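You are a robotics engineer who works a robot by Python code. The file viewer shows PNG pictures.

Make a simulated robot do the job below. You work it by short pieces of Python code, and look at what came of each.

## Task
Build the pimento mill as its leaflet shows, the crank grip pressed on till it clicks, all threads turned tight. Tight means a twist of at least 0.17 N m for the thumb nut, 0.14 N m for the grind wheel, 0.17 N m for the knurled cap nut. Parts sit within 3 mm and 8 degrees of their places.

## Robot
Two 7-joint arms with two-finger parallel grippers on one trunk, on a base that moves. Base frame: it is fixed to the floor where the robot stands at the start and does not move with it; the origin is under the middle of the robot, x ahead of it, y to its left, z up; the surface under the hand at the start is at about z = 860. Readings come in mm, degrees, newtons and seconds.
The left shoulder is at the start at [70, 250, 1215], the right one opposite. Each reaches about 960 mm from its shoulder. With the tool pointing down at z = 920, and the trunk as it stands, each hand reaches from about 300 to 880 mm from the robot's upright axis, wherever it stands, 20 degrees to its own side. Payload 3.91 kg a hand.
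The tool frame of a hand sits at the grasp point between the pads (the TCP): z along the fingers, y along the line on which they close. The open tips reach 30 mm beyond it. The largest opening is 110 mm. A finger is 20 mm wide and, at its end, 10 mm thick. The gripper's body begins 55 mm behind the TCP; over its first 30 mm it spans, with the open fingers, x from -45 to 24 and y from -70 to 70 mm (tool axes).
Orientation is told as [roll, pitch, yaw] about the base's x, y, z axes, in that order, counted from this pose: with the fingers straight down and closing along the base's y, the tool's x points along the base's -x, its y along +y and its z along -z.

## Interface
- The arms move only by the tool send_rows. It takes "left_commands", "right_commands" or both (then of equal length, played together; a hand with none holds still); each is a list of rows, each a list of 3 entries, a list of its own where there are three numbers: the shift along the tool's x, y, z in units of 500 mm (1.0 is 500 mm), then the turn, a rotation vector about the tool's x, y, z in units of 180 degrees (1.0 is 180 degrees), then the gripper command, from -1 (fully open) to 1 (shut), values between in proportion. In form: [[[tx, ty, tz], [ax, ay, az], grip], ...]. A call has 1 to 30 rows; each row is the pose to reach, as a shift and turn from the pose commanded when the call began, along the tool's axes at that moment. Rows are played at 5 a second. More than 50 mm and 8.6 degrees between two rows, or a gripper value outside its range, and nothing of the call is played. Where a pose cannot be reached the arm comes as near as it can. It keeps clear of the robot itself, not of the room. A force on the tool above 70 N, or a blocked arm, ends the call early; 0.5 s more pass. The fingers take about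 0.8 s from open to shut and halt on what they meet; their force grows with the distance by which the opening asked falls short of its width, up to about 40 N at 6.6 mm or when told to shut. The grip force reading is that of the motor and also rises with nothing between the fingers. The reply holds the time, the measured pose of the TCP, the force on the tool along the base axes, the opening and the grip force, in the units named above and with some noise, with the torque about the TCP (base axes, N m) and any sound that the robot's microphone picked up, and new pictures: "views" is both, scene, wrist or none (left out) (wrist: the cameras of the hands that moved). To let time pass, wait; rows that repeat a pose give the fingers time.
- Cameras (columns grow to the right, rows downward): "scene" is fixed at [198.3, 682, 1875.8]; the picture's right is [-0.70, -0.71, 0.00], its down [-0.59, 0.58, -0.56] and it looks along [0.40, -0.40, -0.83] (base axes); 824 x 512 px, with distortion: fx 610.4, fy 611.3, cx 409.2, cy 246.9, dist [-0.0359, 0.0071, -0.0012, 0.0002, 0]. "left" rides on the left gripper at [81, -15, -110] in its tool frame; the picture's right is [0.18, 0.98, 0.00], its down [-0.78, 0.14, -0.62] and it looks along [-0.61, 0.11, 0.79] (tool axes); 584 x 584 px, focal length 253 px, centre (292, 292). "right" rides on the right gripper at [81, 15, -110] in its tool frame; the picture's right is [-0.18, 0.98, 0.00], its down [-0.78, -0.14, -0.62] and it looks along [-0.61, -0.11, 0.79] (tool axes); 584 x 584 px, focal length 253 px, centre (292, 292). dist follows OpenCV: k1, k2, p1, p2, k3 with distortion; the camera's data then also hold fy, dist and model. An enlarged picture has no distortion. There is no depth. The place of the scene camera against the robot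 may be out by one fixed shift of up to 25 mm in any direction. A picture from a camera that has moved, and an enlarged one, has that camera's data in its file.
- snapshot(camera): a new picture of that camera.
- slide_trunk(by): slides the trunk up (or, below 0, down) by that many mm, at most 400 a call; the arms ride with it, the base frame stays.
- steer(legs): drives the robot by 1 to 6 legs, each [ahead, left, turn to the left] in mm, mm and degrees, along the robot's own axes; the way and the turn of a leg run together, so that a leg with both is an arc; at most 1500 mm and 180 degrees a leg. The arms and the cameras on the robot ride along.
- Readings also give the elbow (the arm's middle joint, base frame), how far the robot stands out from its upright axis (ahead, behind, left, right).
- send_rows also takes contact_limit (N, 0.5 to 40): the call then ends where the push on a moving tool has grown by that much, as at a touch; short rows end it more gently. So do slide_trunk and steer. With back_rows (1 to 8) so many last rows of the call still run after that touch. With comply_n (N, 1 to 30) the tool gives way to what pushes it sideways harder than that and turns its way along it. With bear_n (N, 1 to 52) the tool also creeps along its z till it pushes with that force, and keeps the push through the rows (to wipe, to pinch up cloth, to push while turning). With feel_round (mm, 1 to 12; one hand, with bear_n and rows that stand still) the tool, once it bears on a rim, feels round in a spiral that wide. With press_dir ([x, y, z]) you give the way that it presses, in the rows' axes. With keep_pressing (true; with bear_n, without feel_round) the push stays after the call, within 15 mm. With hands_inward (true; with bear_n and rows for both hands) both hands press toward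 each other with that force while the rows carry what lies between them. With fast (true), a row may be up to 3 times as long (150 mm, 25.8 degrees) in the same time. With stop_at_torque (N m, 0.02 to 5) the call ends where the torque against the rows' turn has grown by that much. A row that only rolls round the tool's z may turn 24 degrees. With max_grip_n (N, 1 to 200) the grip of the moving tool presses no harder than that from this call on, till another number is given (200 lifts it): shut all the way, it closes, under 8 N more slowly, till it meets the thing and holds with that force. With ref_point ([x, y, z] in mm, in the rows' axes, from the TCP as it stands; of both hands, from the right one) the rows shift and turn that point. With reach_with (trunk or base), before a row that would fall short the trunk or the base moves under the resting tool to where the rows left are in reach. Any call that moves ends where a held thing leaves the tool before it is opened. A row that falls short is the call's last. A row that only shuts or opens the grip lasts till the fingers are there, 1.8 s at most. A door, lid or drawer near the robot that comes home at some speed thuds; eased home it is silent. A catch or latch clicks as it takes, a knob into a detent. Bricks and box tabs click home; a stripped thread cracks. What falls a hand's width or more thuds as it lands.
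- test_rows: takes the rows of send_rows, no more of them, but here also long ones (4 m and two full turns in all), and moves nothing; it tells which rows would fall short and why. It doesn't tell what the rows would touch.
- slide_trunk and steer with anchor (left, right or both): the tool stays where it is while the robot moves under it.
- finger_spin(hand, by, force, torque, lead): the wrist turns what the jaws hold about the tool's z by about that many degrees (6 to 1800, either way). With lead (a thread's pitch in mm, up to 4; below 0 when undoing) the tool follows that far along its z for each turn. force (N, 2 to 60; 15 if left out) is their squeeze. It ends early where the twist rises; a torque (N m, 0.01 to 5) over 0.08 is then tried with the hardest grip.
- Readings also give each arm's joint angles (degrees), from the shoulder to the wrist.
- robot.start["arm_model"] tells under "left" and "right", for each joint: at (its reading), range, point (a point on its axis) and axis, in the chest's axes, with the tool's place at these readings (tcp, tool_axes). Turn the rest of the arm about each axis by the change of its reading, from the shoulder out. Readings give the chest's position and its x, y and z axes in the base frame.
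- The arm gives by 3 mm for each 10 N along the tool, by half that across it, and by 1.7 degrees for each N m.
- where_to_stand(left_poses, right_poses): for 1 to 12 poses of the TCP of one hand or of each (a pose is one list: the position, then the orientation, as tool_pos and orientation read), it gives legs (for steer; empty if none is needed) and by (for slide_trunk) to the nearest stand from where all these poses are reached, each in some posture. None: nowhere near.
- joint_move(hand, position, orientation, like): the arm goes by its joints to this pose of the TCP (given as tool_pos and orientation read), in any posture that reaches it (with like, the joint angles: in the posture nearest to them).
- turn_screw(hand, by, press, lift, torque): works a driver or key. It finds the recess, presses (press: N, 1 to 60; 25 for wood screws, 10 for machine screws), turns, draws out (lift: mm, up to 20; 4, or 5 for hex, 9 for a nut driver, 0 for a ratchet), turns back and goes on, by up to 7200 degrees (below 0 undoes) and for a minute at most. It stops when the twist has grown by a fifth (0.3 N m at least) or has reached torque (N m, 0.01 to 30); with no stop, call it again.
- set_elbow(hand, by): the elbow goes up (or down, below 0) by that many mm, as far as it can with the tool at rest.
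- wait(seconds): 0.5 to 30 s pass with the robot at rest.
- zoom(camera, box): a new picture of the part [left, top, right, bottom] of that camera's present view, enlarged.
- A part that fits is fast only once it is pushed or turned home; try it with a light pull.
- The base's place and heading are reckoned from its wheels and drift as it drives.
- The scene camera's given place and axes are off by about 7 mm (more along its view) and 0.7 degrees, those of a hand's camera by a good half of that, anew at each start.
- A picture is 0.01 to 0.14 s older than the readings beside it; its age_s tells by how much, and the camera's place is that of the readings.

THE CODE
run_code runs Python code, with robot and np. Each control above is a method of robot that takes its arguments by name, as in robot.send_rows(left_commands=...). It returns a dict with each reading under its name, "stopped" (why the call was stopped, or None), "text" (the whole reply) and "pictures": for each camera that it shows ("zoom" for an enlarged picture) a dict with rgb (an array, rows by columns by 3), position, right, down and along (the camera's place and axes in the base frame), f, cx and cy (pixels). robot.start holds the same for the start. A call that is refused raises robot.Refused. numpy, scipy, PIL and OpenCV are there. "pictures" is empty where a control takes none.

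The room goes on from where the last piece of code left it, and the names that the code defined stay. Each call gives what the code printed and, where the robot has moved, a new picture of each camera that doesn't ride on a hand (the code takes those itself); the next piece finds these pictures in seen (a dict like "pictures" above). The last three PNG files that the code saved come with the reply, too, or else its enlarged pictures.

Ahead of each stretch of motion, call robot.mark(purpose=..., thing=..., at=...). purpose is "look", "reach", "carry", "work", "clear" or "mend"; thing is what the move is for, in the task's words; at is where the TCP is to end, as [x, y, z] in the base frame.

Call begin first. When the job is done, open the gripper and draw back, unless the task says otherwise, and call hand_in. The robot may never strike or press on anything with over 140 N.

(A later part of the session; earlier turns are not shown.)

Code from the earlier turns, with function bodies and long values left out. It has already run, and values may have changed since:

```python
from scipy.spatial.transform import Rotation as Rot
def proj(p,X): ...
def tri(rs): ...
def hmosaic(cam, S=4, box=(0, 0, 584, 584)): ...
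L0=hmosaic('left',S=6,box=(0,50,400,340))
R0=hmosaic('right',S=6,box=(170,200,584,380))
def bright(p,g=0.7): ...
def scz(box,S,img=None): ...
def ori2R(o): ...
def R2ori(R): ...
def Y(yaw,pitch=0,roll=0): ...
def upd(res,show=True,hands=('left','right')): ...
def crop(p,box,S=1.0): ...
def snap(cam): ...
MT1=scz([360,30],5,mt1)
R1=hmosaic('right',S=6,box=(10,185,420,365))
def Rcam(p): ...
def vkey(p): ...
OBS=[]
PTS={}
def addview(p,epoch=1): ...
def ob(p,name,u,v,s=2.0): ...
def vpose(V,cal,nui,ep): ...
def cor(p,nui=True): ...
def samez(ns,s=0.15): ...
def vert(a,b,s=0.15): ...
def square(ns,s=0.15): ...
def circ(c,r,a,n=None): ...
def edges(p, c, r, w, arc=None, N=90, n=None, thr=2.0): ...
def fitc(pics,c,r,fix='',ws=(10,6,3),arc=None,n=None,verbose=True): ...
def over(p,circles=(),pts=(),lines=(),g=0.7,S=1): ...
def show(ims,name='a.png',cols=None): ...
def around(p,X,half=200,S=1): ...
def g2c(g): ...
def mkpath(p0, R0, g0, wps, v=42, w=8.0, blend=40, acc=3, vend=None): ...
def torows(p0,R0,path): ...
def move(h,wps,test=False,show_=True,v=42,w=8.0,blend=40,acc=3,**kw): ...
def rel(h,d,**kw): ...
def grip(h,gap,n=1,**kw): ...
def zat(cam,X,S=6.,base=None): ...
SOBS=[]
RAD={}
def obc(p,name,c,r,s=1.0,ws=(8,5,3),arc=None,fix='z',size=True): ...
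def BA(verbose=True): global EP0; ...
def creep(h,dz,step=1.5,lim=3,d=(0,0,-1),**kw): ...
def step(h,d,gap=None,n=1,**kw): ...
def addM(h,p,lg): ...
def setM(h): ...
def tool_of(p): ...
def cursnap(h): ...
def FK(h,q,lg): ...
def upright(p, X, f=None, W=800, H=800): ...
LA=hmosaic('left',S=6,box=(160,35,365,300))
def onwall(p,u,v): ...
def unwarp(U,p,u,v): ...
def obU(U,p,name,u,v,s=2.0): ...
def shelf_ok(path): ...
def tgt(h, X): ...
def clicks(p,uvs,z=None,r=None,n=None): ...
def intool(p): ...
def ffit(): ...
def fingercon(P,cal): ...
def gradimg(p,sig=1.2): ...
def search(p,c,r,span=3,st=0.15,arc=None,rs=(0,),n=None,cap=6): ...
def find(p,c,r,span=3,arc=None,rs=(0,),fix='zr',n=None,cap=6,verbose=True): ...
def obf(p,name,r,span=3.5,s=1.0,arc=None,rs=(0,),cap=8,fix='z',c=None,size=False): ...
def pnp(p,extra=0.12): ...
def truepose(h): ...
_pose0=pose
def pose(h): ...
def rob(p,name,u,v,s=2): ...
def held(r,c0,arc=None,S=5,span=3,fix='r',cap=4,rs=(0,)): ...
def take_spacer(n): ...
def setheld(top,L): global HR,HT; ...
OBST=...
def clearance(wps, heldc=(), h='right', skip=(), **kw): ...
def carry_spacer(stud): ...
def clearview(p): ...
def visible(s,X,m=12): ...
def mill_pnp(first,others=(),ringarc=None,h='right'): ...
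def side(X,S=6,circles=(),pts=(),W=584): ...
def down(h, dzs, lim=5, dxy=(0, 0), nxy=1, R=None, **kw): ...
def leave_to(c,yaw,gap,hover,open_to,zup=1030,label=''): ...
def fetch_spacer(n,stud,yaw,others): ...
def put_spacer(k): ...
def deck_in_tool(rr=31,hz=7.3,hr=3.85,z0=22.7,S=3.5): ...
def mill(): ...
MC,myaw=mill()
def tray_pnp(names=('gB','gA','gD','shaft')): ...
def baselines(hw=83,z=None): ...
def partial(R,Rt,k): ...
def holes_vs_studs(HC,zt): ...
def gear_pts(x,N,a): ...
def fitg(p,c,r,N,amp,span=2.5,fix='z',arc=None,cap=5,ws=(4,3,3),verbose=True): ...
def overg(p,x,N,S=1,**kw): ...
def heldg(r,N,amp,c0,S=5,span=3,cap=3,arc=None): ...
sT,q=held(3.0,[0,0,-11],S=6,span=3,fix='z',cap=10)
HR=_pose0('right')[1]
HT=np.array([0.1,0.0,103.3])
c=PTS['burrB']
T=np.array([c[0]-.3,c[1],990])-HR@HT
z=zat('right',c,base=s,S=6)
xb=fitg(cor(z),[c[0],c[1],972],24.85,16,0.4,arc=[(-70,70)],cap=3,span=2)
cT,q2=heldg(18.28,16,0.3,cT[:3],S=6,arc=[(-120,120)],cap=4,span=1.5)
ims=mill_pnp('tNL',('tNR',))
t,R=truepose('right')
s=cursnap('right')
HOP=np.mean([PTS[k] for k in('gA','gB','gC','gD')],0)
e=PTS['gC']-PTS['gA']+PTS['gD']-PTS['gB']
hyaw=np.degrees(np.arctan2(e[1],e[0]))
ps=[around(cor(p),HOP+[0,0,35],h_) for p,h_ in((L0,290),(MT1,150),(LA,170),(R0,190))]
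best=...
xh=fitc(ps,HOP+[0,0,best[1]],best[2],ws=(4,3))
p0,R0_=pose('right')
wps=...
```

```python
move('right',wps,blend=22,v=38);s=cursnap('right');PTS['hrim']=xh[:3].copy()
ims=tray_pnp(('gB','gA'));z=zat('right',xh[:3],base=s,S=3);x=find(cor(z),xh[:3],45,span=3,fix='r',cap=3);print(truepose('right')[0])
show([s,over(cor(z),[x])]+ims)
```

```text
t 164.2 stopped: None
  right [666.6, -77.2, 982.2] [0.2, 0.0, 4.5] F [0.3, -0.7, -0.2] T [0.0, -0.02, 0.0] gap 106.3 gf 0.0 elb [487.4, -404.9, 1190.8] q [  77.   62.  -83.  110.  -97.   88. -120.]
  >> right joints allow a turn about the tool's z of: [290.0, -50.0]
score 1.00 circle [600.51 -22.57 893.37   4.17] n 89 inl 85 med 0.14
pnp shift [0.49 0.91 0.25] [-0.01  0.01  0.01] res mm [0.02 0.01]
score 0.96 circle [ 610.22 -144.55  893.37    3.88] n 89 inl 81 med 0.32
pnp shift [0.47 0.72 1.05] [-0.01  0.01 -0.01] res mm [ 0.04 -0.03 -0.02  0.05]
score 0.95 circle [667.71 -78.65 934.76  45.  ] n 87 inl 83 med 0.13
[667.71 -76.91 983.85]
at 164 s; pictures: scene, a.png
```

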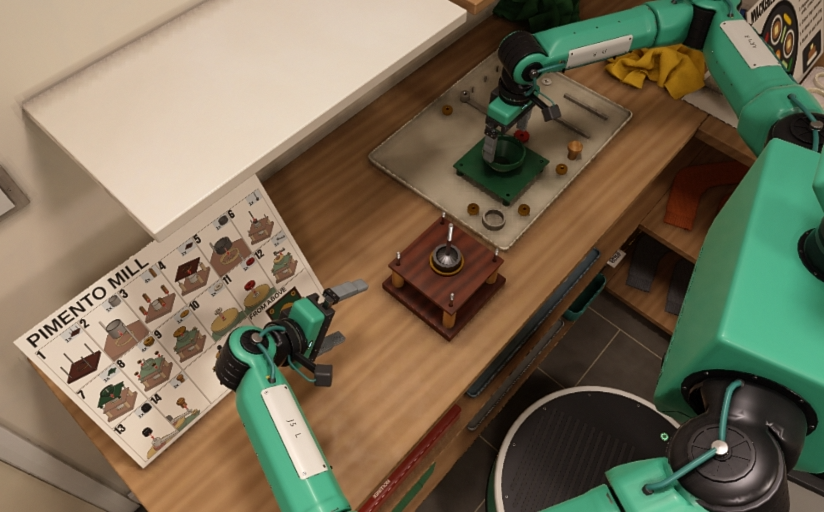

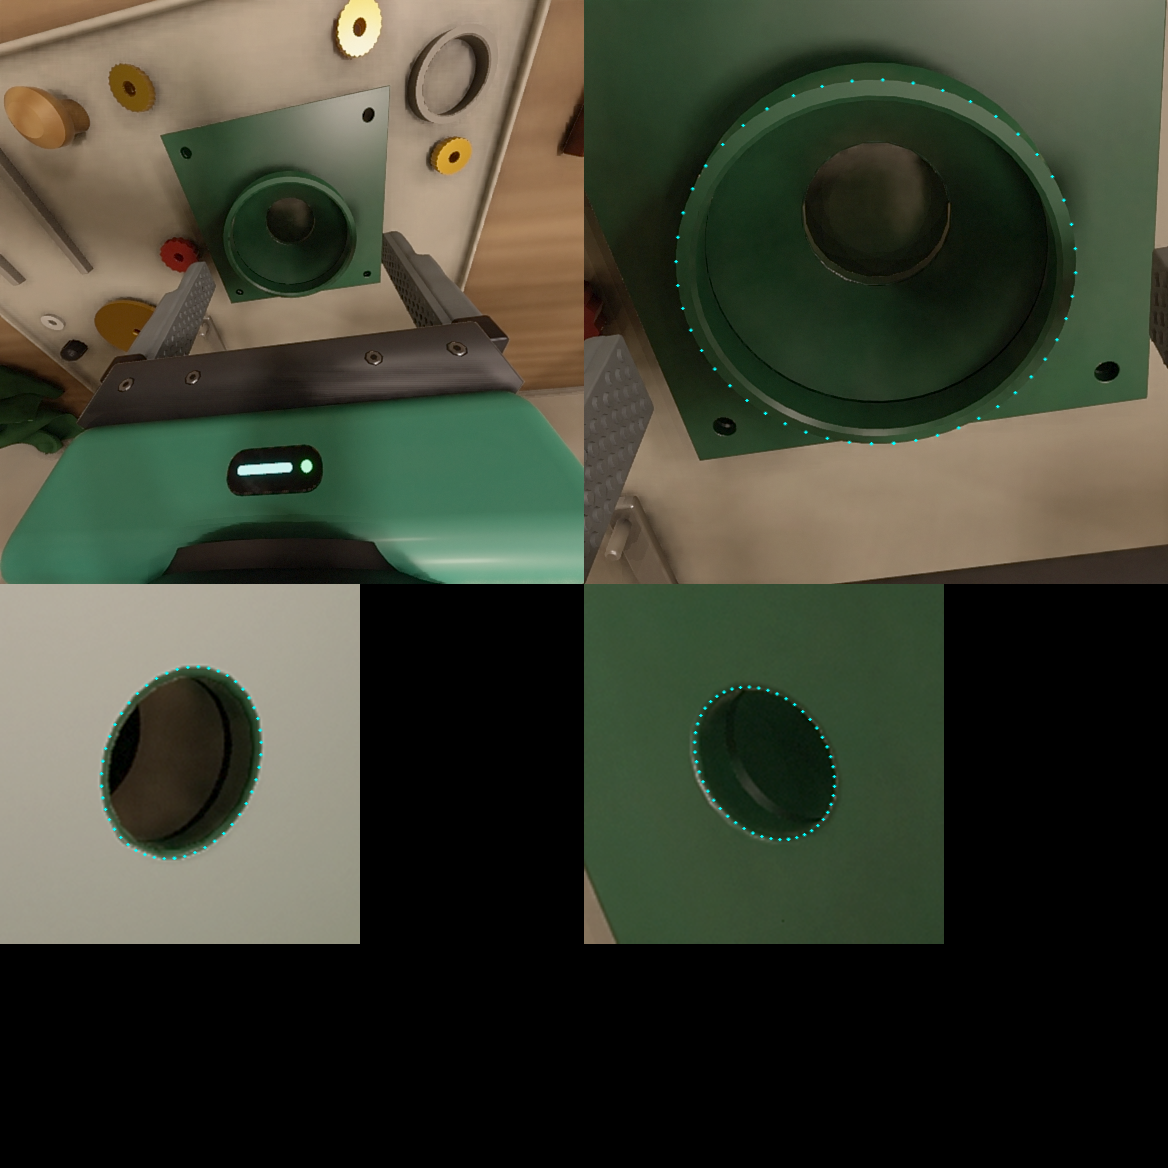

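```python
rK=s;ims=[]
for n in('gC','gD'):
    z=zat('right',PTS[n],base=s);obf(z,n,3.9,span=1.5,cap=6,s=1.5)
pnp(s)
zn={n:zat('right',PTS[n],base=s) for n in('nut1','nut2','nut3','red')}
for N in (20,22,24,26,28): print(N,end=' ');fitg(cor(zn['nut3']),PTS['nut3'],12.4,N,0.3,span=1.5)
for N in (14,16,18): print(N,end=' ');fitg(cor(zn['red']),PTS['red'],17.3,N,0.6,span=1.5)
hz=zat('right',[587.7,34.8,881],base=s,S=5)
best=max(((search(cor(hz),[587.7,34.8,zz],r,span=0.6,st=.3)[2],zz,r) for zz in np.arange(878,886,.5) for r in np.arange(22,26,.5)));print(best)
show([over(cor(zn['nut3']),[[*PTS['nut3'],12.4]]),over(cor(zn['red']),[[*PTS['red'],17.3]]),over(cor(hz),[[587.7,34.8,best[1],best[2]]])])
```

```text
score 0.98 circle [ 733.68 -135.69  893.36    3.83] n 89 inl 89 med 0.14
score 1.00 circle [724.42 -12.33 893.35   3.84] n 89 inl 89 med 0.14
pnp shift [0.43 0.72 1.26] [-0.02  0.02 -0.01] res mm [-0.03 -0.05  0.02  0.    0.    0.07  0.04  0.06]
20 gear score 0.84 [634.17  47.04 881.37  12.08] amp 0.01 peak at 2.8 n 239 med 1.51
22 gear score 0.86 [634.18  47.05 881.37  12.09] amp 0.04 peak at -4.3 n 239 med 1.50
24 gear score 1.00 [634.19  47.05 881.37  12.08] amp 0.29 peak at 7.1 n 239 med 0.02
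26 gear score 0.85 [634.18  47.04 881.37  12.06] amp 0.03 peak at 4.5 n 239 med 1.52
28 gear score 0.83 [634.18  47.04 881.37  12.08] amp 0.02 peak at 2.2 n 239 med 1.52
14 gear score 0.55 [ 698.7  -191.24  875.5    17.56] amp 0.59 peak at -12.0 n 204 med 1.43
16 gear score 0.74 [ 699.41 -190.86  875.5    17.25] amp 0.67 peak at 4.5 n 210 med 0.05
18 gear score 0.53 [ 698.96 -191.41  875.5    17.18] amp 0.36 peak at 0.2 n 200 med 1.66
(np.float64(0.6696982681876253), np.float64(882.0), np.float64(24.0))
at 164 s; pictures: a.png
```

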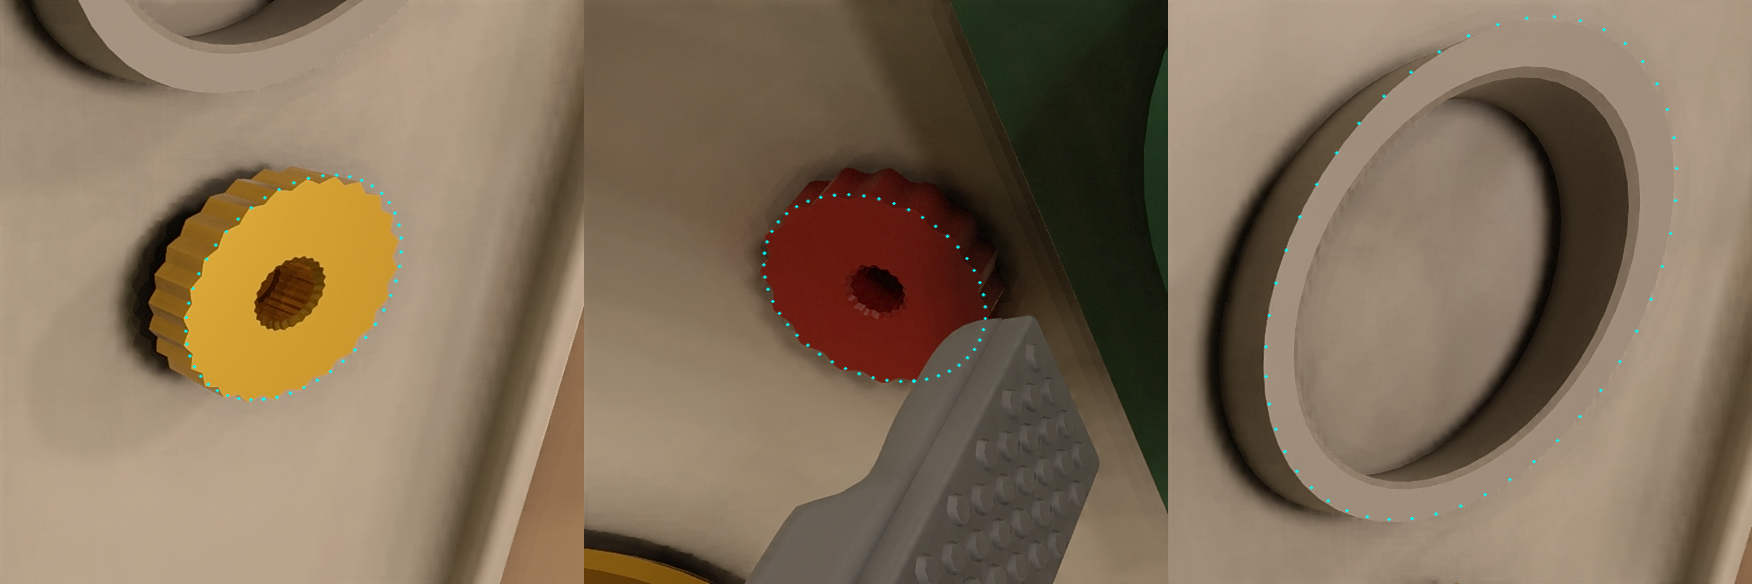

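```python
GE={'nut1':(12.08,24,.29),'nut2':(12.08,24,.29),'nut3':(12.08,24,.29),'nut4':(12.08,24,.29),'red':(17.25,16,.67)}
def obg(p,name,span=2,s=1.0,size=True):
    r,N,amp=GE[name];q=cor(p);x=fitg(q,PTS[name],r,N,amp,span=span);u,v=proj(q,x[:3]);k=addview(p)
    OBS[:]=[o for o in OBS if not(o[0]==k and o[1]==name)];ob(p,name,u,v,s)
    if size:
        SOBS[:]=[o for o in SOBS if not(o[0]==k and o[1]==name)];SOBS.append((k,name,x[3]/np.linalg.norm(x[:3]-q['position']),0.5*s/p['f']));RAD.setdefault(name,x[3])
    return x
for n in('nut1','nut3','red'): obg(zn[n],n)
for n in('nut1','nut2','nut3','red'): obg(R1,n,s=1.5) if n!='nut3' else None
for n in('nut2','nut3'): obg(L0,n,s=1.5)
PTS['hold']=np.array([587.7,34.8,882.])
for p in(hz,L0,R1): obf(p,'hold',24,span=1.5,cap=4,s=1.5,size=True)
sd=BA()
for n in('hold','nut1','nut2','nut3','red','tNR','tNL','gB'): print(n,PTS[n],RAD.get(n))
HOP=np.mean([PTS[k] for k in('gA','gB','gC','gD')],0)
move('right',[([HOP[0],HOP[1]+0.2,966],Y(hyaw),104),([HOP[0],HOP[1]+0.2,945.5],Y(hyaw),102)],v=16,acc=2)
grip('right',78)
xr,H,ims=deck_in_tool(rr=45,hz=42,hr=3.9,z0=10,S=2.4);show(ims)
```

```text
gear score 0.96 [ 572.69 -173.07  881.37   12.1 ] amp 0.30 peak at -2.5 n 239 med 0.05
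gear score 1.00 [634.19  47.05 881.37  12.08] amp 0.29 peak at 7.1 n 239 med 0.03
gear score 0.74 [ 699.41 -190.86  875.5    17.25] amp 0.67 peak at 4.5 n 210 med 0.04
gear score 0.96 [ 572.91 -173.18  881.37   12.1 ] amp 0.28 peak at -2.5 n 239 med 0.03
gear score 0.93 [559.19 -27.18 881.36  12.1 ] amp 0.25 peak at -3.2 n 239 med 0.04
gear score 1.00 [ 699.7  -190.95  875.5    17.33] amp 0.62 peak at 4.5 n 239 med 0.04
gear score 0.97 [559.26 -27.2  881.36  12.11] amp 0.30 peak at -3.1 n 239 med 0.01
gear score 0.95 [634.32  47.23 881.37  12.1 ] amp 0.28 peak at 7.0 n 239 med 0.02
score 0.76 circle [587.98  34.57 882.    23.98] n 84 inl 82 med 0.13
score 0.80 circle [588.1   34.33 882.    23.98] n 82 inl 78 med 0.08
score 0.72 circle [588.13  34.47 882.    24.  ] n 72 inl 68 med 0.1
left [ 0.39  1.18 -1.79  0.03  0.4   0.2 ] +- [0.23 0.22 0.26 0.07 0.07 0.06]
right [-1.12 -1.78  3.42  0.11  0.08 -0.14] +- [0.21 0.2  0.25 0.06 0.06 0.05]
scene [ -0.32   4.55 -12.8   -0.49   0.52  -0.54] +- [2.36 2.38 2.34 0.13 0.13 0.11]
rms 0.37 size rms 0.18 nui rms [0.65 0.63 0.56 0.02 0.03 0.03]
hold [587.96  34.34 882.15] 23.968735267032237
nut1 [ 572.67 -173.21  881.2 ] 12.096045116989435
nut2 [559.21 -27.37 881.21] 12.105258815450394
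nut3 [634.19  47.02 881.18] 12.09302860503495
red [ 699.39 -190.98  875.41] 17.259526040564378
tNR [496.03 153.04 987.25] None
tNL [489.09 276.97 987.33] None
gB [601.04 -21.61 893.1 ] None
t 165.6 stopped: None
  right [667.3, -78.0, 943.2] [-0.3, -0.2, 4.0] F [-0.4, 0.7, -0.1] T [-0.04, 0.0, 0.0] gap 102.7 gf 0.0 elb [486.6, -401.5, 1176.3] q [  74.   62.  -84.  109. -101.   84. -120.]
  >> right joints allow a turn about the tool's z of: [290.0, -50.0]
t 166.2 stopped: None
  right [667.8, -78.2, 943.3] [-0.3, -0.1, 4.0] F [2.1, 1.1, -0.3] T [-0.16, 0.05, 0.04] gap 89.7 gf 40.1 elb [486.6, -401.5, 1176.3] q [  74.   62.  -84.  109. -101.   84. -120.]
  >> right joints allow a turn about the tool's z of: [290.0, -50.0]
score 0.88 circle [ 0.3  -0.   10.01 45.  ] n 88 inl 79 med 0.19
score 0.98 circle [ 62.15 -62.28  52.01   3.9 ] n 89 inl 84 med 0.33
score 1.00 circle [62.63 62.08 52.01  4.06] n 89 inl 68 med 0.6
ring [ 0.3  -0.   10.01 45.  ] holes {'NR': array([ 62.15, -62.28,  52.01]), 'NL': array([62.63, 62.08, 52.01])} pitch 124.36594983923754
at 166 s; pictures: scene, a.png
```

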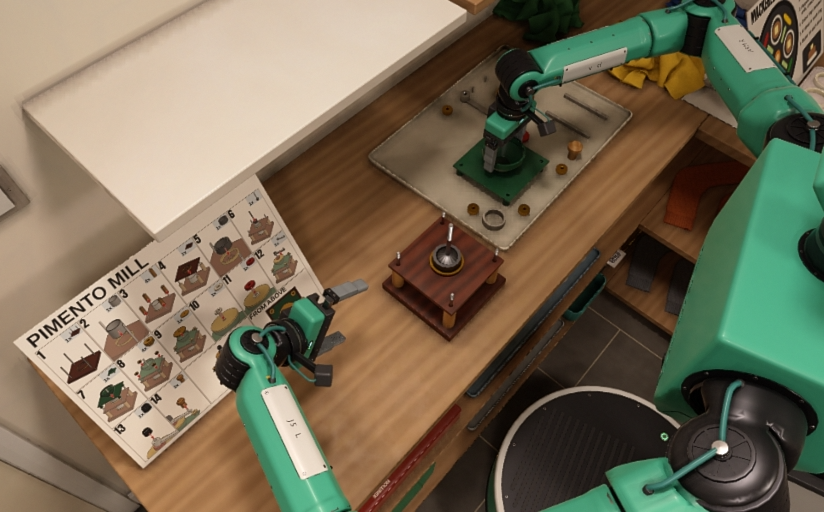

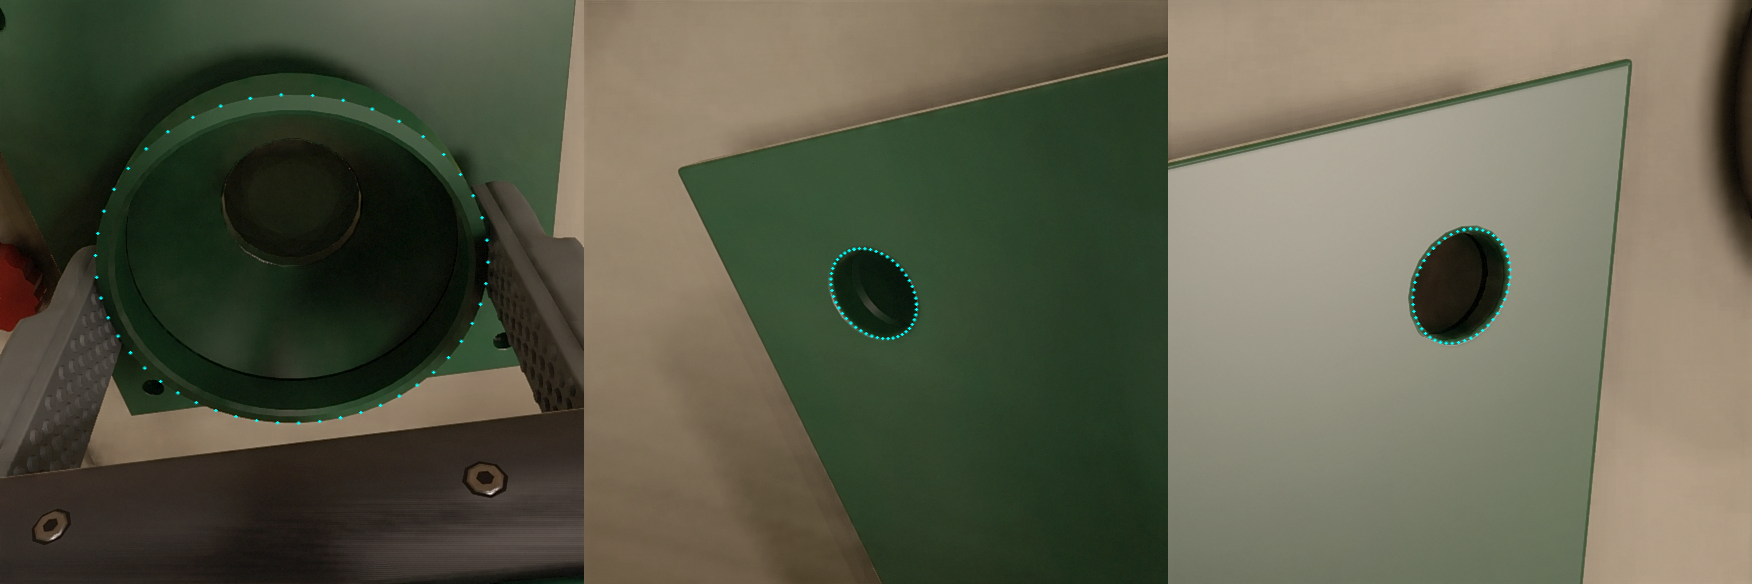

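```python
for k in('hopper','hopplate'): OBST.pop(k,None)
MC,myaw=mill();p0,R0_=pose('right');print(p0,R2ori(R0_))
GT=np.array([0.3,-0.05,52.0])+26.4*(R0_.T@[0,0,-1.])
Rp=Rot.from_euler('z',myaw-hyaw,degrees=True).as_matrix()@R0_
T=MC+[0,0,20]-Rp@GT
robot.mark(purpose='carry',thing='the hopper plate, over the shaft onto the studs',at=[554,218,1028])
wps=[(p0+[0,0,55],R0_),([615,-60,1085],Rp),([575,50,1162],),([T[0],T[1],1166],),(T,)]
hc=[(GT+[sx*62,sy*62,0],16) for sx in(-1,1) for sy in(-1,1)]+[(GT+[sx*50,sy*50,-20],34) for sx in(-1,0,1) for sy in(-1,0,1) if sx or sy]
clearance(wps,hc,blend=25)
move('right',wps,test=True,blend=25)
```

```text
[668.12 -79.31 945.91] [-0.22 -0.07  4.  ]
clear: {'tNR': 20, 'tNL': 20, 'tFL': 20, 'tFR': 21, 'shaftB': 11} shelf []
16 rows; every row is in reach
at 166 s; pictures: scene
```

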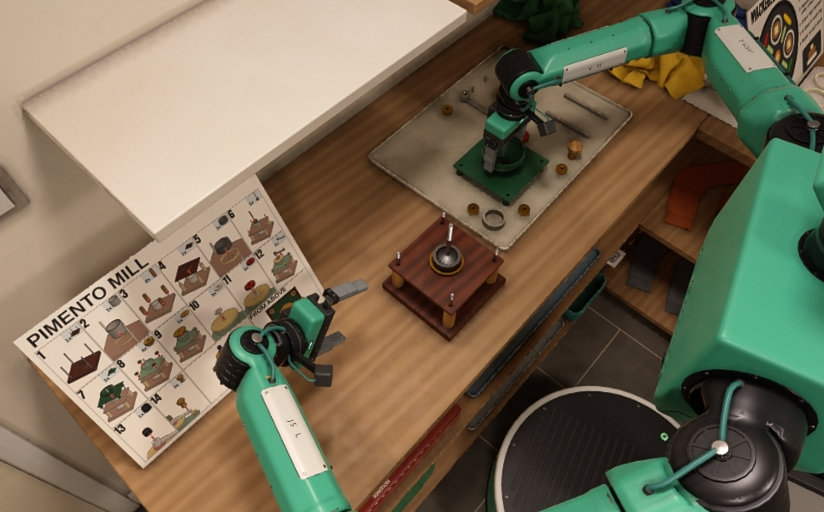

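```python
move('right',wps,blend=25,v=30)
def land_pnp(names=('hold','nut2','nut3','nut1')):
    s=cursnap('right');clearview(s);ims=[]
    for i,n in enumerate(names):
        if not visible(s,PTS[n],15): continue
        z=zat('right',PTS[n],base=s)
        x=obg(z,n,span=4 if i==0 else 2,size=False) if n in GE else obf(z,n,24,span=4,cap=4)
        ims.append(over(around(cor(z),x[:3],146),[x[:4]]));pnp(s)
    return ims
xr,H,ims0=deck_in_tool(rr=45,hz=42,hr=3.9,z0=10,S=2.4)
s=cursnap('right');show([s,side(MC+[0,0,20],S=2.2)],'b.png')
ims=land_pnp();t,R=truepose('right');print(t,R2ori(R));holes_vs_studs((GT,-0.22),0)
C,Ls=baselines(85)
show(ims+[over(around(cor(zat('right',C[i],base=s)),C[i],73),lines=Ls,S=2) for i in(0,1)])
```

```text
t 170.9 stopped: None
  right [553.2, 220.1, 1082.7] [-0.2, 0.0, 2.9] F [0.8, 0.0, -3.7] T [0.0, -0.01, -0.03] gap 89.7 gf 40.5 elb [596.5, -152.4, 1252.9] q [ 93.  22. -87. 106. -86.  94. -82.]
  >> right joints allow a turn about the tool's z of: [250.0, -80.0]
score 0.83 circle [ 0.3   0.    9.95 45.  ] n 89 inl 81 med 0.18
score 0.99 circle [ 62.14 -62.29  51.95   3.93] n 89 inl 81 med 0.4
score 1.00 circle [62.65 62.04 51.95  4.  ] n 89 inl 69 med 0.52
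ring [ 0.3   0.    9.95 45.  ] holes {'NR': array([ 62.14, -62.29,  51.95]), 'NL': array([62.65, 62.04, 51.95])} pitch 124.32828962791957
score 0.64 circle [587.64  32.82 882.15  23.97] n 79 inl 77 med 0.14
pnp shift [ 0.44  1.   -0.44] [-0.    0.03  0.01] res mm [ 0.04 -0.  ]
gear score 0.76 [559.16 -27.18 881.21  12.09] amp 0.28 peak at -3.3 n 229 med 0.03
pnp shift [ 0.38  1.09 -0.24] [-0.    0.02 -0.  ] res mm [ 0.09 -0.04 -0.05  0.04]
gear score 0.99 [634.17  47.   881.18  12.07] amp 0.28 peak at 7.0 n 239 med 0.01
pnp shift [ 0.37  1.13 -0.2 ] [-0.    0.03 -0.  ] res mm [ 0.08 -0.04 -0.05  0.04  0.01  0.01]
[ 553.51  219.36 1084.55] [-0.18 -0.14  2.87]
NR [-1.2  0.9 18.9]; NL [-1.   0.8 18.5]; FL [-1.   0.5 18.8]; FR [-1.2  0.7 19.2];
at 171 s; pictures: scene, b.png, a.png
```

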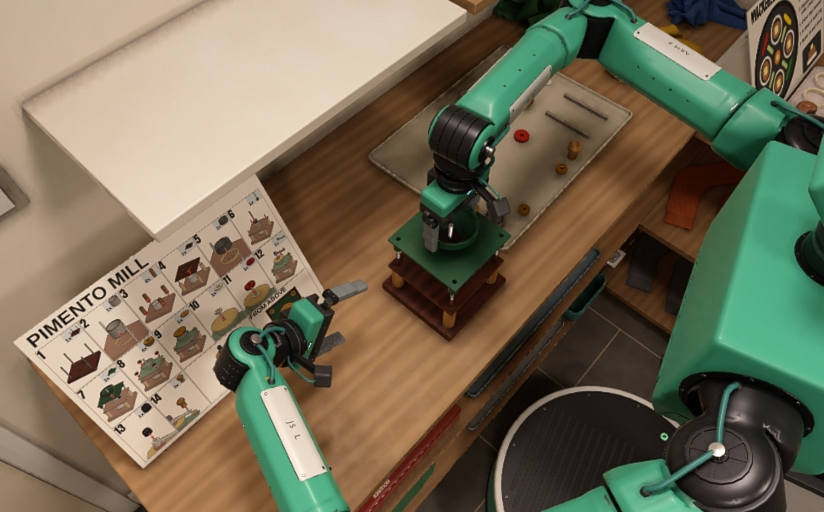

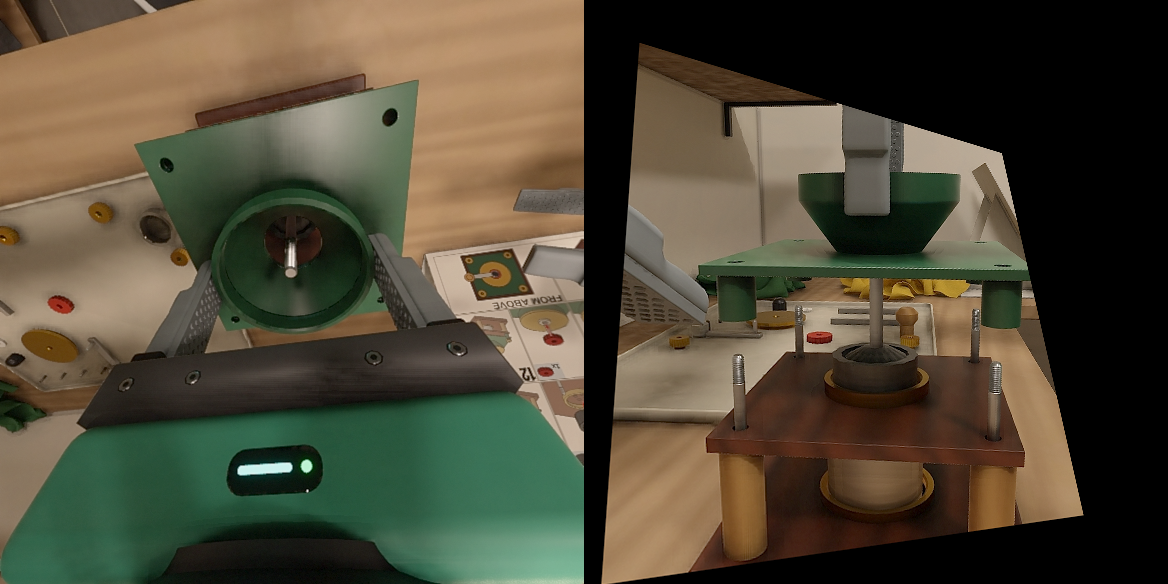

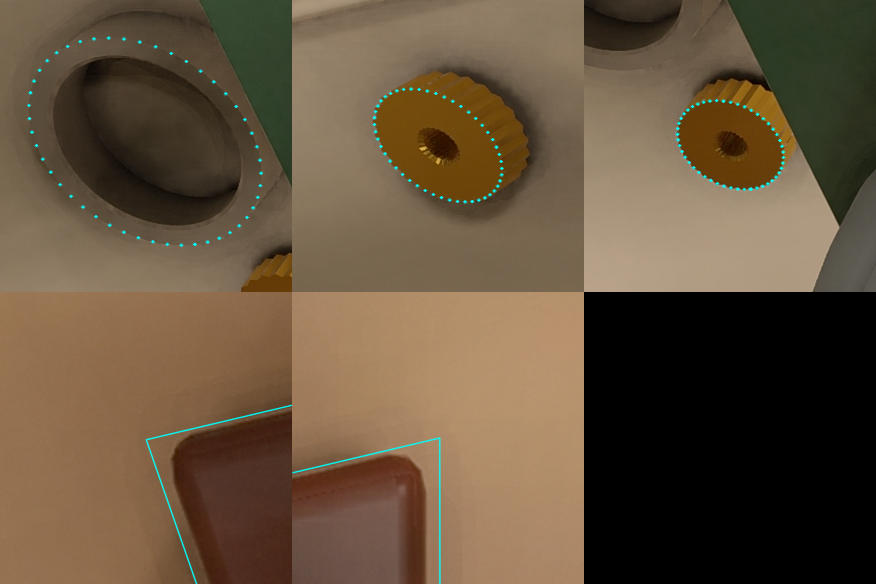

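```python
t,R=truepose('right')
move('right',[(t+[1.0,-0.6,-9],R),(t+[1.0,-0.6,-15.5],R)],v=10,acc=2)
ims=land_pnp();t,R=truepose('right');print(t,R2ori(R));holes_vs_studs((GT,-0.22),0)
show([side(PTS['t'+k]+[0,0,5]) for k in('NL','FL')])
```

```text
t 172.6 stopped: None
  right [554.7, 219.4, 1067.4] [-0.2, -0.1, 2.7] F [-0.6, 0.7, -4.4] T [0.04, -0.03, 0.04] gap 89.7 gf 39.5 elb [594.3, -152.4, 1242.4] q [ 92.  22. -88. 106. -88.  93. -82.]
  >> right joints allow a turn about the tool's z of: [250.0, -80.0]
score 0.65 circle [588.03  34.12 882.15  24.  ] n 77 inl 72 med 0.11
pnp shift [-0.02  0.13 -0.09] [0. 0. 0.] res mm [ 0. -0.]
gear score 0.77 [559.12 -27.24 881.21  12.11] amp 0.30 peak at -3.2 n 230 med 0.03
pnp shift [-0.01  0.14 -0.02] [ 0.    0.   -0.01] res mm [ 0.03 -0.05 -0.02  0.05]
gear score 0.98 [634.31  47.06 881.18  12.09] amp 0.28 peak at 6.9 n 239 med 0.01
pnp shift [ 0.03  0.02 -0.19] [ 0.    0.   -0.01] res mm [ 0.06 -0.03 -0.03  0.06 -0.04 -0.05]
[ 554.64  218.73 1069.03] [-0.24 -0.18  2.85]
NR [-0.1  0.2  3.4]; NL [0.3 0.1 2.9]; FL [ 0.2 -0.2  3.3]; FR [-0.1 -0.1  3.8];
at 173 s; pictures: scene, a.png
```

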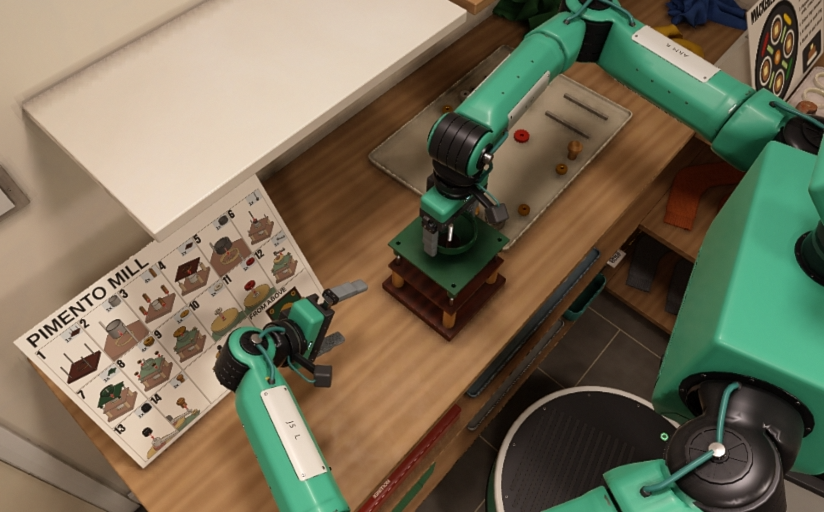

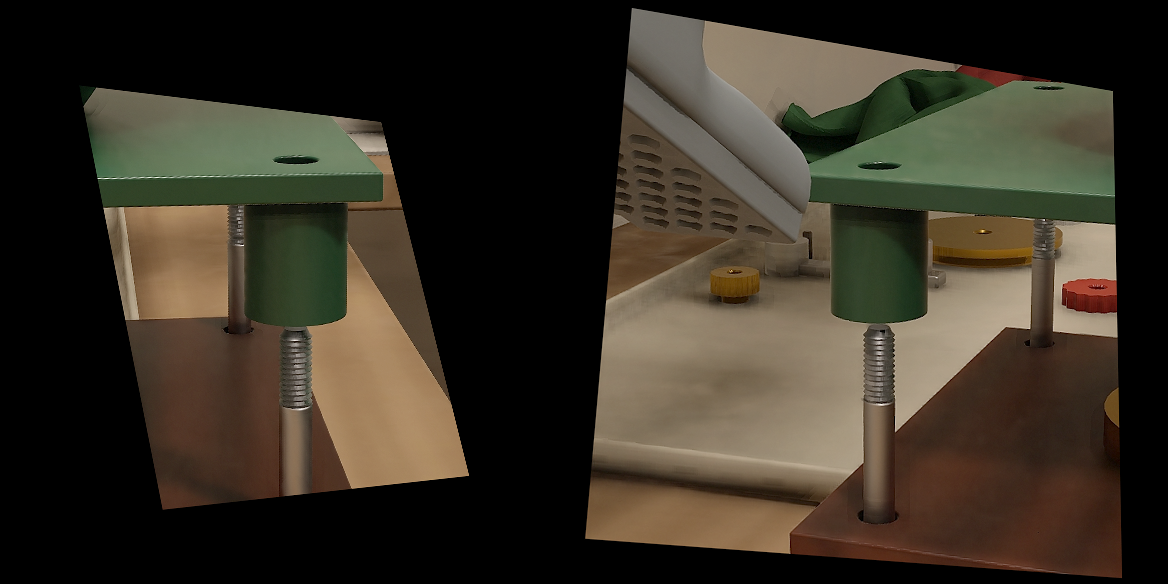

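```python
res=down('right',[(8,2.7),(37,5),(47,2)],lim=8)
t,R=pose('right');print(t+R@GT)
show([side(MC-[0,0,15],S=2.2),cursnap('right')])
```

```text
t 175.9 stopped: stopped in row 14 (right hand): the force on the tool changed by as much as was asked; the commanded pose now lies on the row's line, as far along as the tool got
  right [553.4, 219.3, 1025.7] [-0.2, -0.1, 2.7] F [0.8, 0.3, -4.0] T [-0.02, -0.03, -0.01] gap 89.7 gf 39.6 elb [595.4, -150.2, 1222.9] q [ 89.  22. -90. 106. -92.  90. -82.]
  >> right joints allow a turn about the tool's z of: [250.0, -80.0]
  >> stopped in row 14 (right hand): the force on the tool changed by as much as was asked; the commanded pose now lies on the row's line, as far along as the tool got
[553.92 218.28 950.12]
at 176 s; pictures: scene, a.png
```

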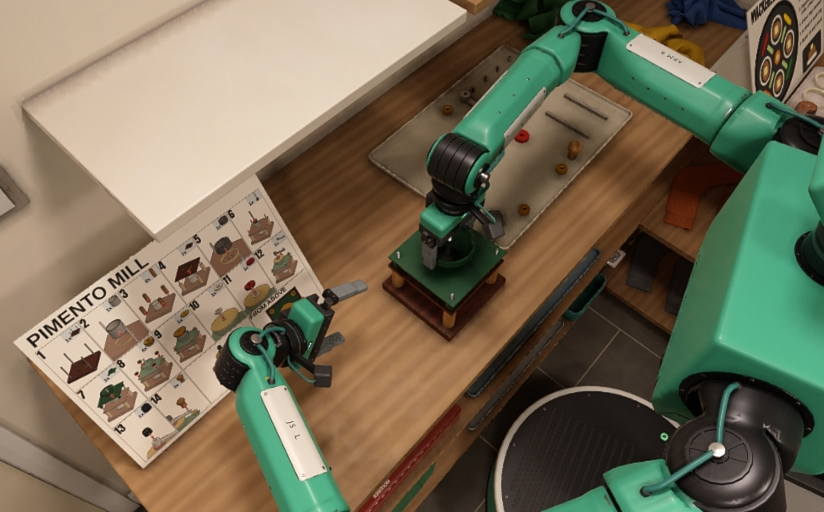

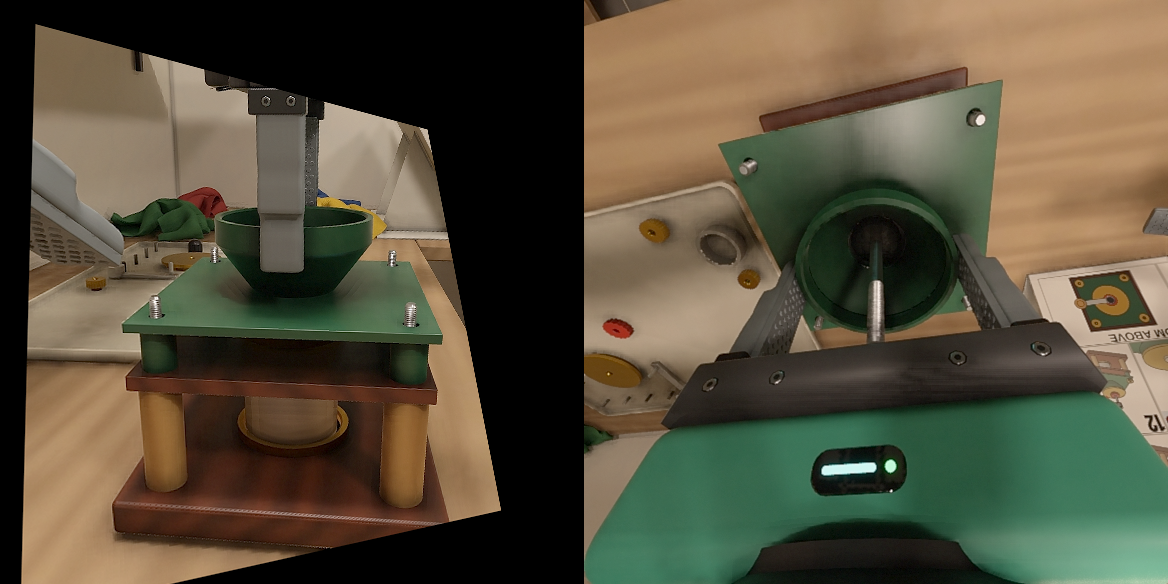

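```python
robot.mark(purpose='clear',thing='the hopper plate',at=[554,218,1110]);grip('right',104)
ims=mill_pnp('tNL',('tNR',));s=cursnap('right');print(truepose('right')[0])
z=zat('right',[*MC[:2],1018.3],base=s,S=2.4);x=find(cor(z),[*MC[:2],1018.3],45,span=2,fix='r',cap=3);PTS['hrimB']=x[:3].copy();ims.append(over(cor(z),[x]))
show(ims,'b.png')
OBST['hopB']=(*MC[:2],45,1019);OBST['mill']=(*MC[:2],100,977)
p0,R0_=pose('right');c=PTS['nut3']
robot.mark(purpose='reach',thing='the first thumb nut (leaflet step 8)',at=[634,47,901])
wps=[([p0[0],p0[1],1114],R0_,96),([615,90,1085],Y(3),50),([c[0],c[1],1000],Y(3),38),([c[0],c[1],930],)]
clearance(wps,blend=25);move('right',wps,blend=25,v=38)
ims=land_pnp(('nut3','hold'));print(truepose('right')[0],R2ori(truepose('right')[1]));show([cursnap('right')]+ims)
```

```text
t 176.4 stopped: None
  right [552.6, 217.6, 1027.7] [-0.3, -0.1, 2.7] F [0.7, 0.4, 0.6] T [0.02, 0.02, 0.05] gap 103.6 gf 0.1 elb [595.1, -150.7, 1216.4] q [ 89.  22. -90. 106. -92.  90. -82.]
  >> right joints allow a turn about the tool's z of: [250.0, -80.0]
score 1.00 circle [489.68 276.72 987.33   2.01] n 89 inl 89 med 0.1
pnp shift [-0.58  0.24  0.01] [ 0.01  0.   -0.  ] res mm [ 0.   -0.01]
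score 0.95 circle [496.16 152.86 987.25   2.  ] n 89 inl 75 med 0.18
pnp shift [-0.6  0.3 -0.2] [ 0.01 -0.01  0.02] res mm [ 0.01  0.03 -0.   -0.04]
[ 553.59  218.27 1029.23]
score 0.88 circle [ 554.05  218.41 1018.87   45.  ] n 85 inl 82 med 0.12
clear: {'tFR': 38, 'mill': 23, 'burr': 35, 'shaftB': 9, 'hopB': 1} shelf []
t 180.0 stopped: None
  right [634.8, 45.5, 928.0] [0.3, 0.0, 2.8] F [-0.7, -0.1, 0.8] T [0.04, -0.02, 0.05] gap 38.2 gf 0.1 elb [548.1, -313.7, 1170.5] q [  79.   46.  -93.  109. -101.   82. -103.]
  >> right joints allow a turn about the tool's z of: [280.0, -70.0]
gear score 0.86 [633.39  47.41 881.18  12.08] amp 0.30 peak at 7.1 n 239 med 0.03
pnp shift [ 0.59 -0.36  0.33] [-0.01 -0.   -0.  ] res mm [-0.    0.01]
score 0.88 circle [587.97  34.34 882.15  23.93] n 80 inl 79 med 0.15
pnp shift [ 0.58 -0.35  0.35] [-0.01 -0.    0.  ] res mm [-0.01  0.01  0.   -0.  ]
[635.25  45.68 928.69] [ 0.29 -0.08  2.86]
at 180 s; pictures: scene, b.png, a.png
```

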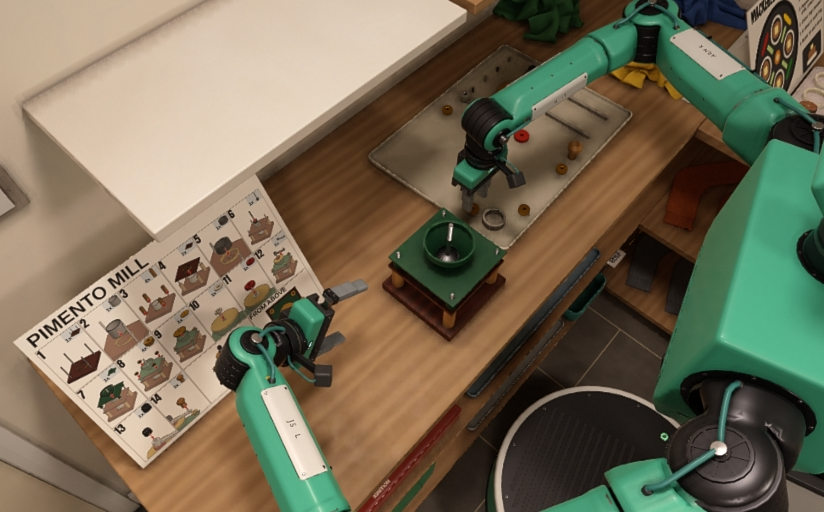

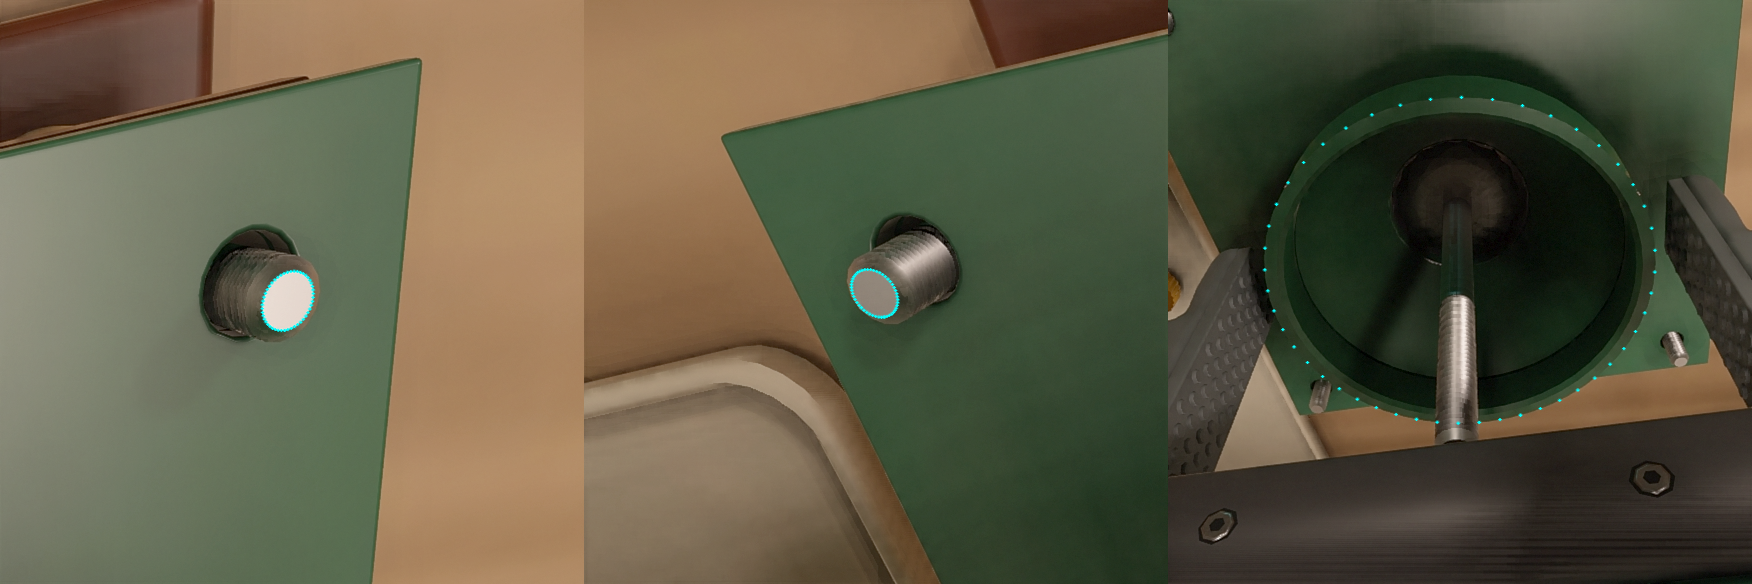

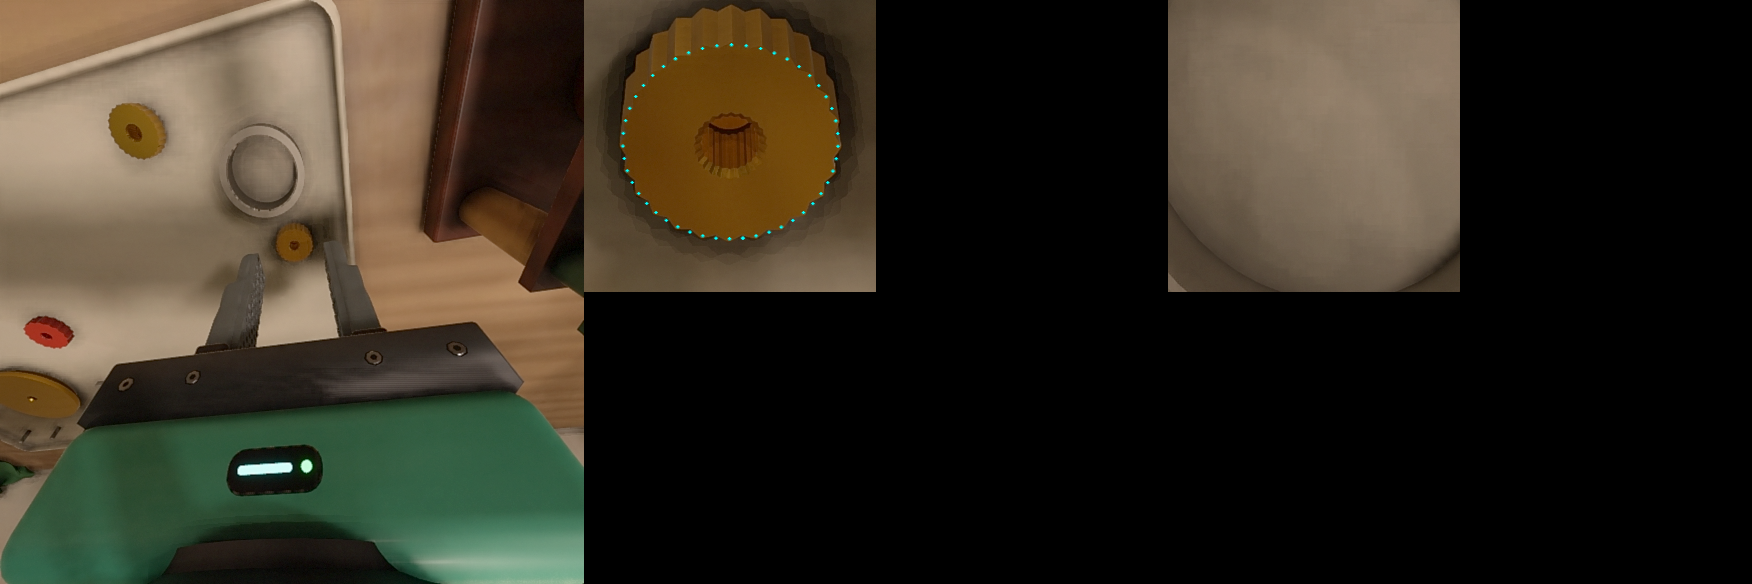

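```python
def take_nut(n,depth=10.3,gap=34):
    t,R=truepose('right');c=PTS[n];e=c+[0,0,30-depth]-t;e[:2]*=0.75
    move('right',[(t+e*[1,1,0.5],R,gap+2),(t+e,R,gap)],v=14,acc=2,blend=8)
    grip('right',14)
    x,q=heldg(*GE[n],[0,0,30-depth],S=6,span=2.5,cap=5);return x,q
def carry_nut(k,via,yaw=None):
    global HR
    p0,R0_=pose('right');c=PTS['t'+k]
    if yaw is not None: HR=Rot.from_euler('z',yaw-R2ori(HR)[2],degrees=True).as_matrix()@HR
    T=c+[0,0,22]-HR@HT
    robot.mark(purpose='carry',thing='a thumb nut, onto its stud',at=(c-HR@HT).round(0).tolist())
    wps=[(p0+[0,0,60],R0_)]+[(v_,HR) for v_ in via]+[(T+[0,0,12],HR),(T,)]
    assert clearance(wps,[(HT,12.5)],blend=35)>7
    move('right',wps,blend=35)
nT,q=take_nut('nut3');setheld(nT,14.5);im=overg(q,nT,24)
carry_nut('FR',[[632,70,1040]])
s=cursnap('right');ims=mill_pnp('tFR',('tFL',));t,R=truepose('right');print('tip',t+R@HT,PTS['tFR'],R2ori(R))
show([im,s]+ims+[side(PTS['tFR']+[0,0,15])])
```

```text
t 181.1 stopped: None
  right [634.4, 49.6, 898.2] [0.2, 0.0, 2.8] F [-0.5, -0.4, -0.1] T [-0.01, 0.0, -0.01] gap 34.0 gf 0.0 elb [548.3, -307.3, 1160.2] q [  76.   45.  -94.  107. -103.   80. -103.]
  >> right joints allow a turn about the tool's z of: [280.0, -70.0]
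t 181.7 stopped: None
  right [634.8, 49.4, 898.2] [0.2, 0.0, 2.8] F [-0.1, -0.4, 0.2] T [0.01, 0.05, 0.02] gap 23.1 gf 36.8 elb [548.3, -307.3, 1160.2] q [  76.   45.  -94.  107. -103.   80. -103.]
  >> right joints allow a turn about the tool's z of: [280.0, -70.0]
gear score 0.84 [ 0.94  0.04 18.91 12.08] amp 0.29 peak at -6.4 n 239 med 0.39
held tip [ 0.92 -0.01 33.41] [0.2  0.07 2.85]
clear: {'tFR': 22, 'mill': 21, 'hopB': 22} shelf []
t 184.0 stopped: None
  right [618.8, 158.4, 1040.1] [0.2, 0.0, 2.8] F [-0.3, 0.0, -0.6] T [0.02, -0.03, 0.0] gap 23.4 gf 36.6 elb [587.6, -211.3, 1219.6] q [ 88.  31. -87. 104. -91.  92. -94.]
  >> right joints allow a turn about the tool's z of: [260.0, -70.0]
score 0.70 circle [618.22 161.64 987.25   2.1 ] n 85 inl 59 med 0.65
pnp shift [ 1.21 -1.6   0.72] [-0.02 -0.01 -0.  ] res mm [-0.02  0.02]
score 0.99 circle [614.16 283.37 987.32   2.01] n 89 inl 89 med 0.09
pnp shift [ 0.29 -1.51  1.69] [-0.02  0.02 -0.18] res mm [-0.01  0.42 -0.01 -0.31]
tip [ 618.3   157.91 1011.45] [619.86 159.93 987.25] [0.17 0.13 3.06]
at 184 s; pictures: scene, a.png
```

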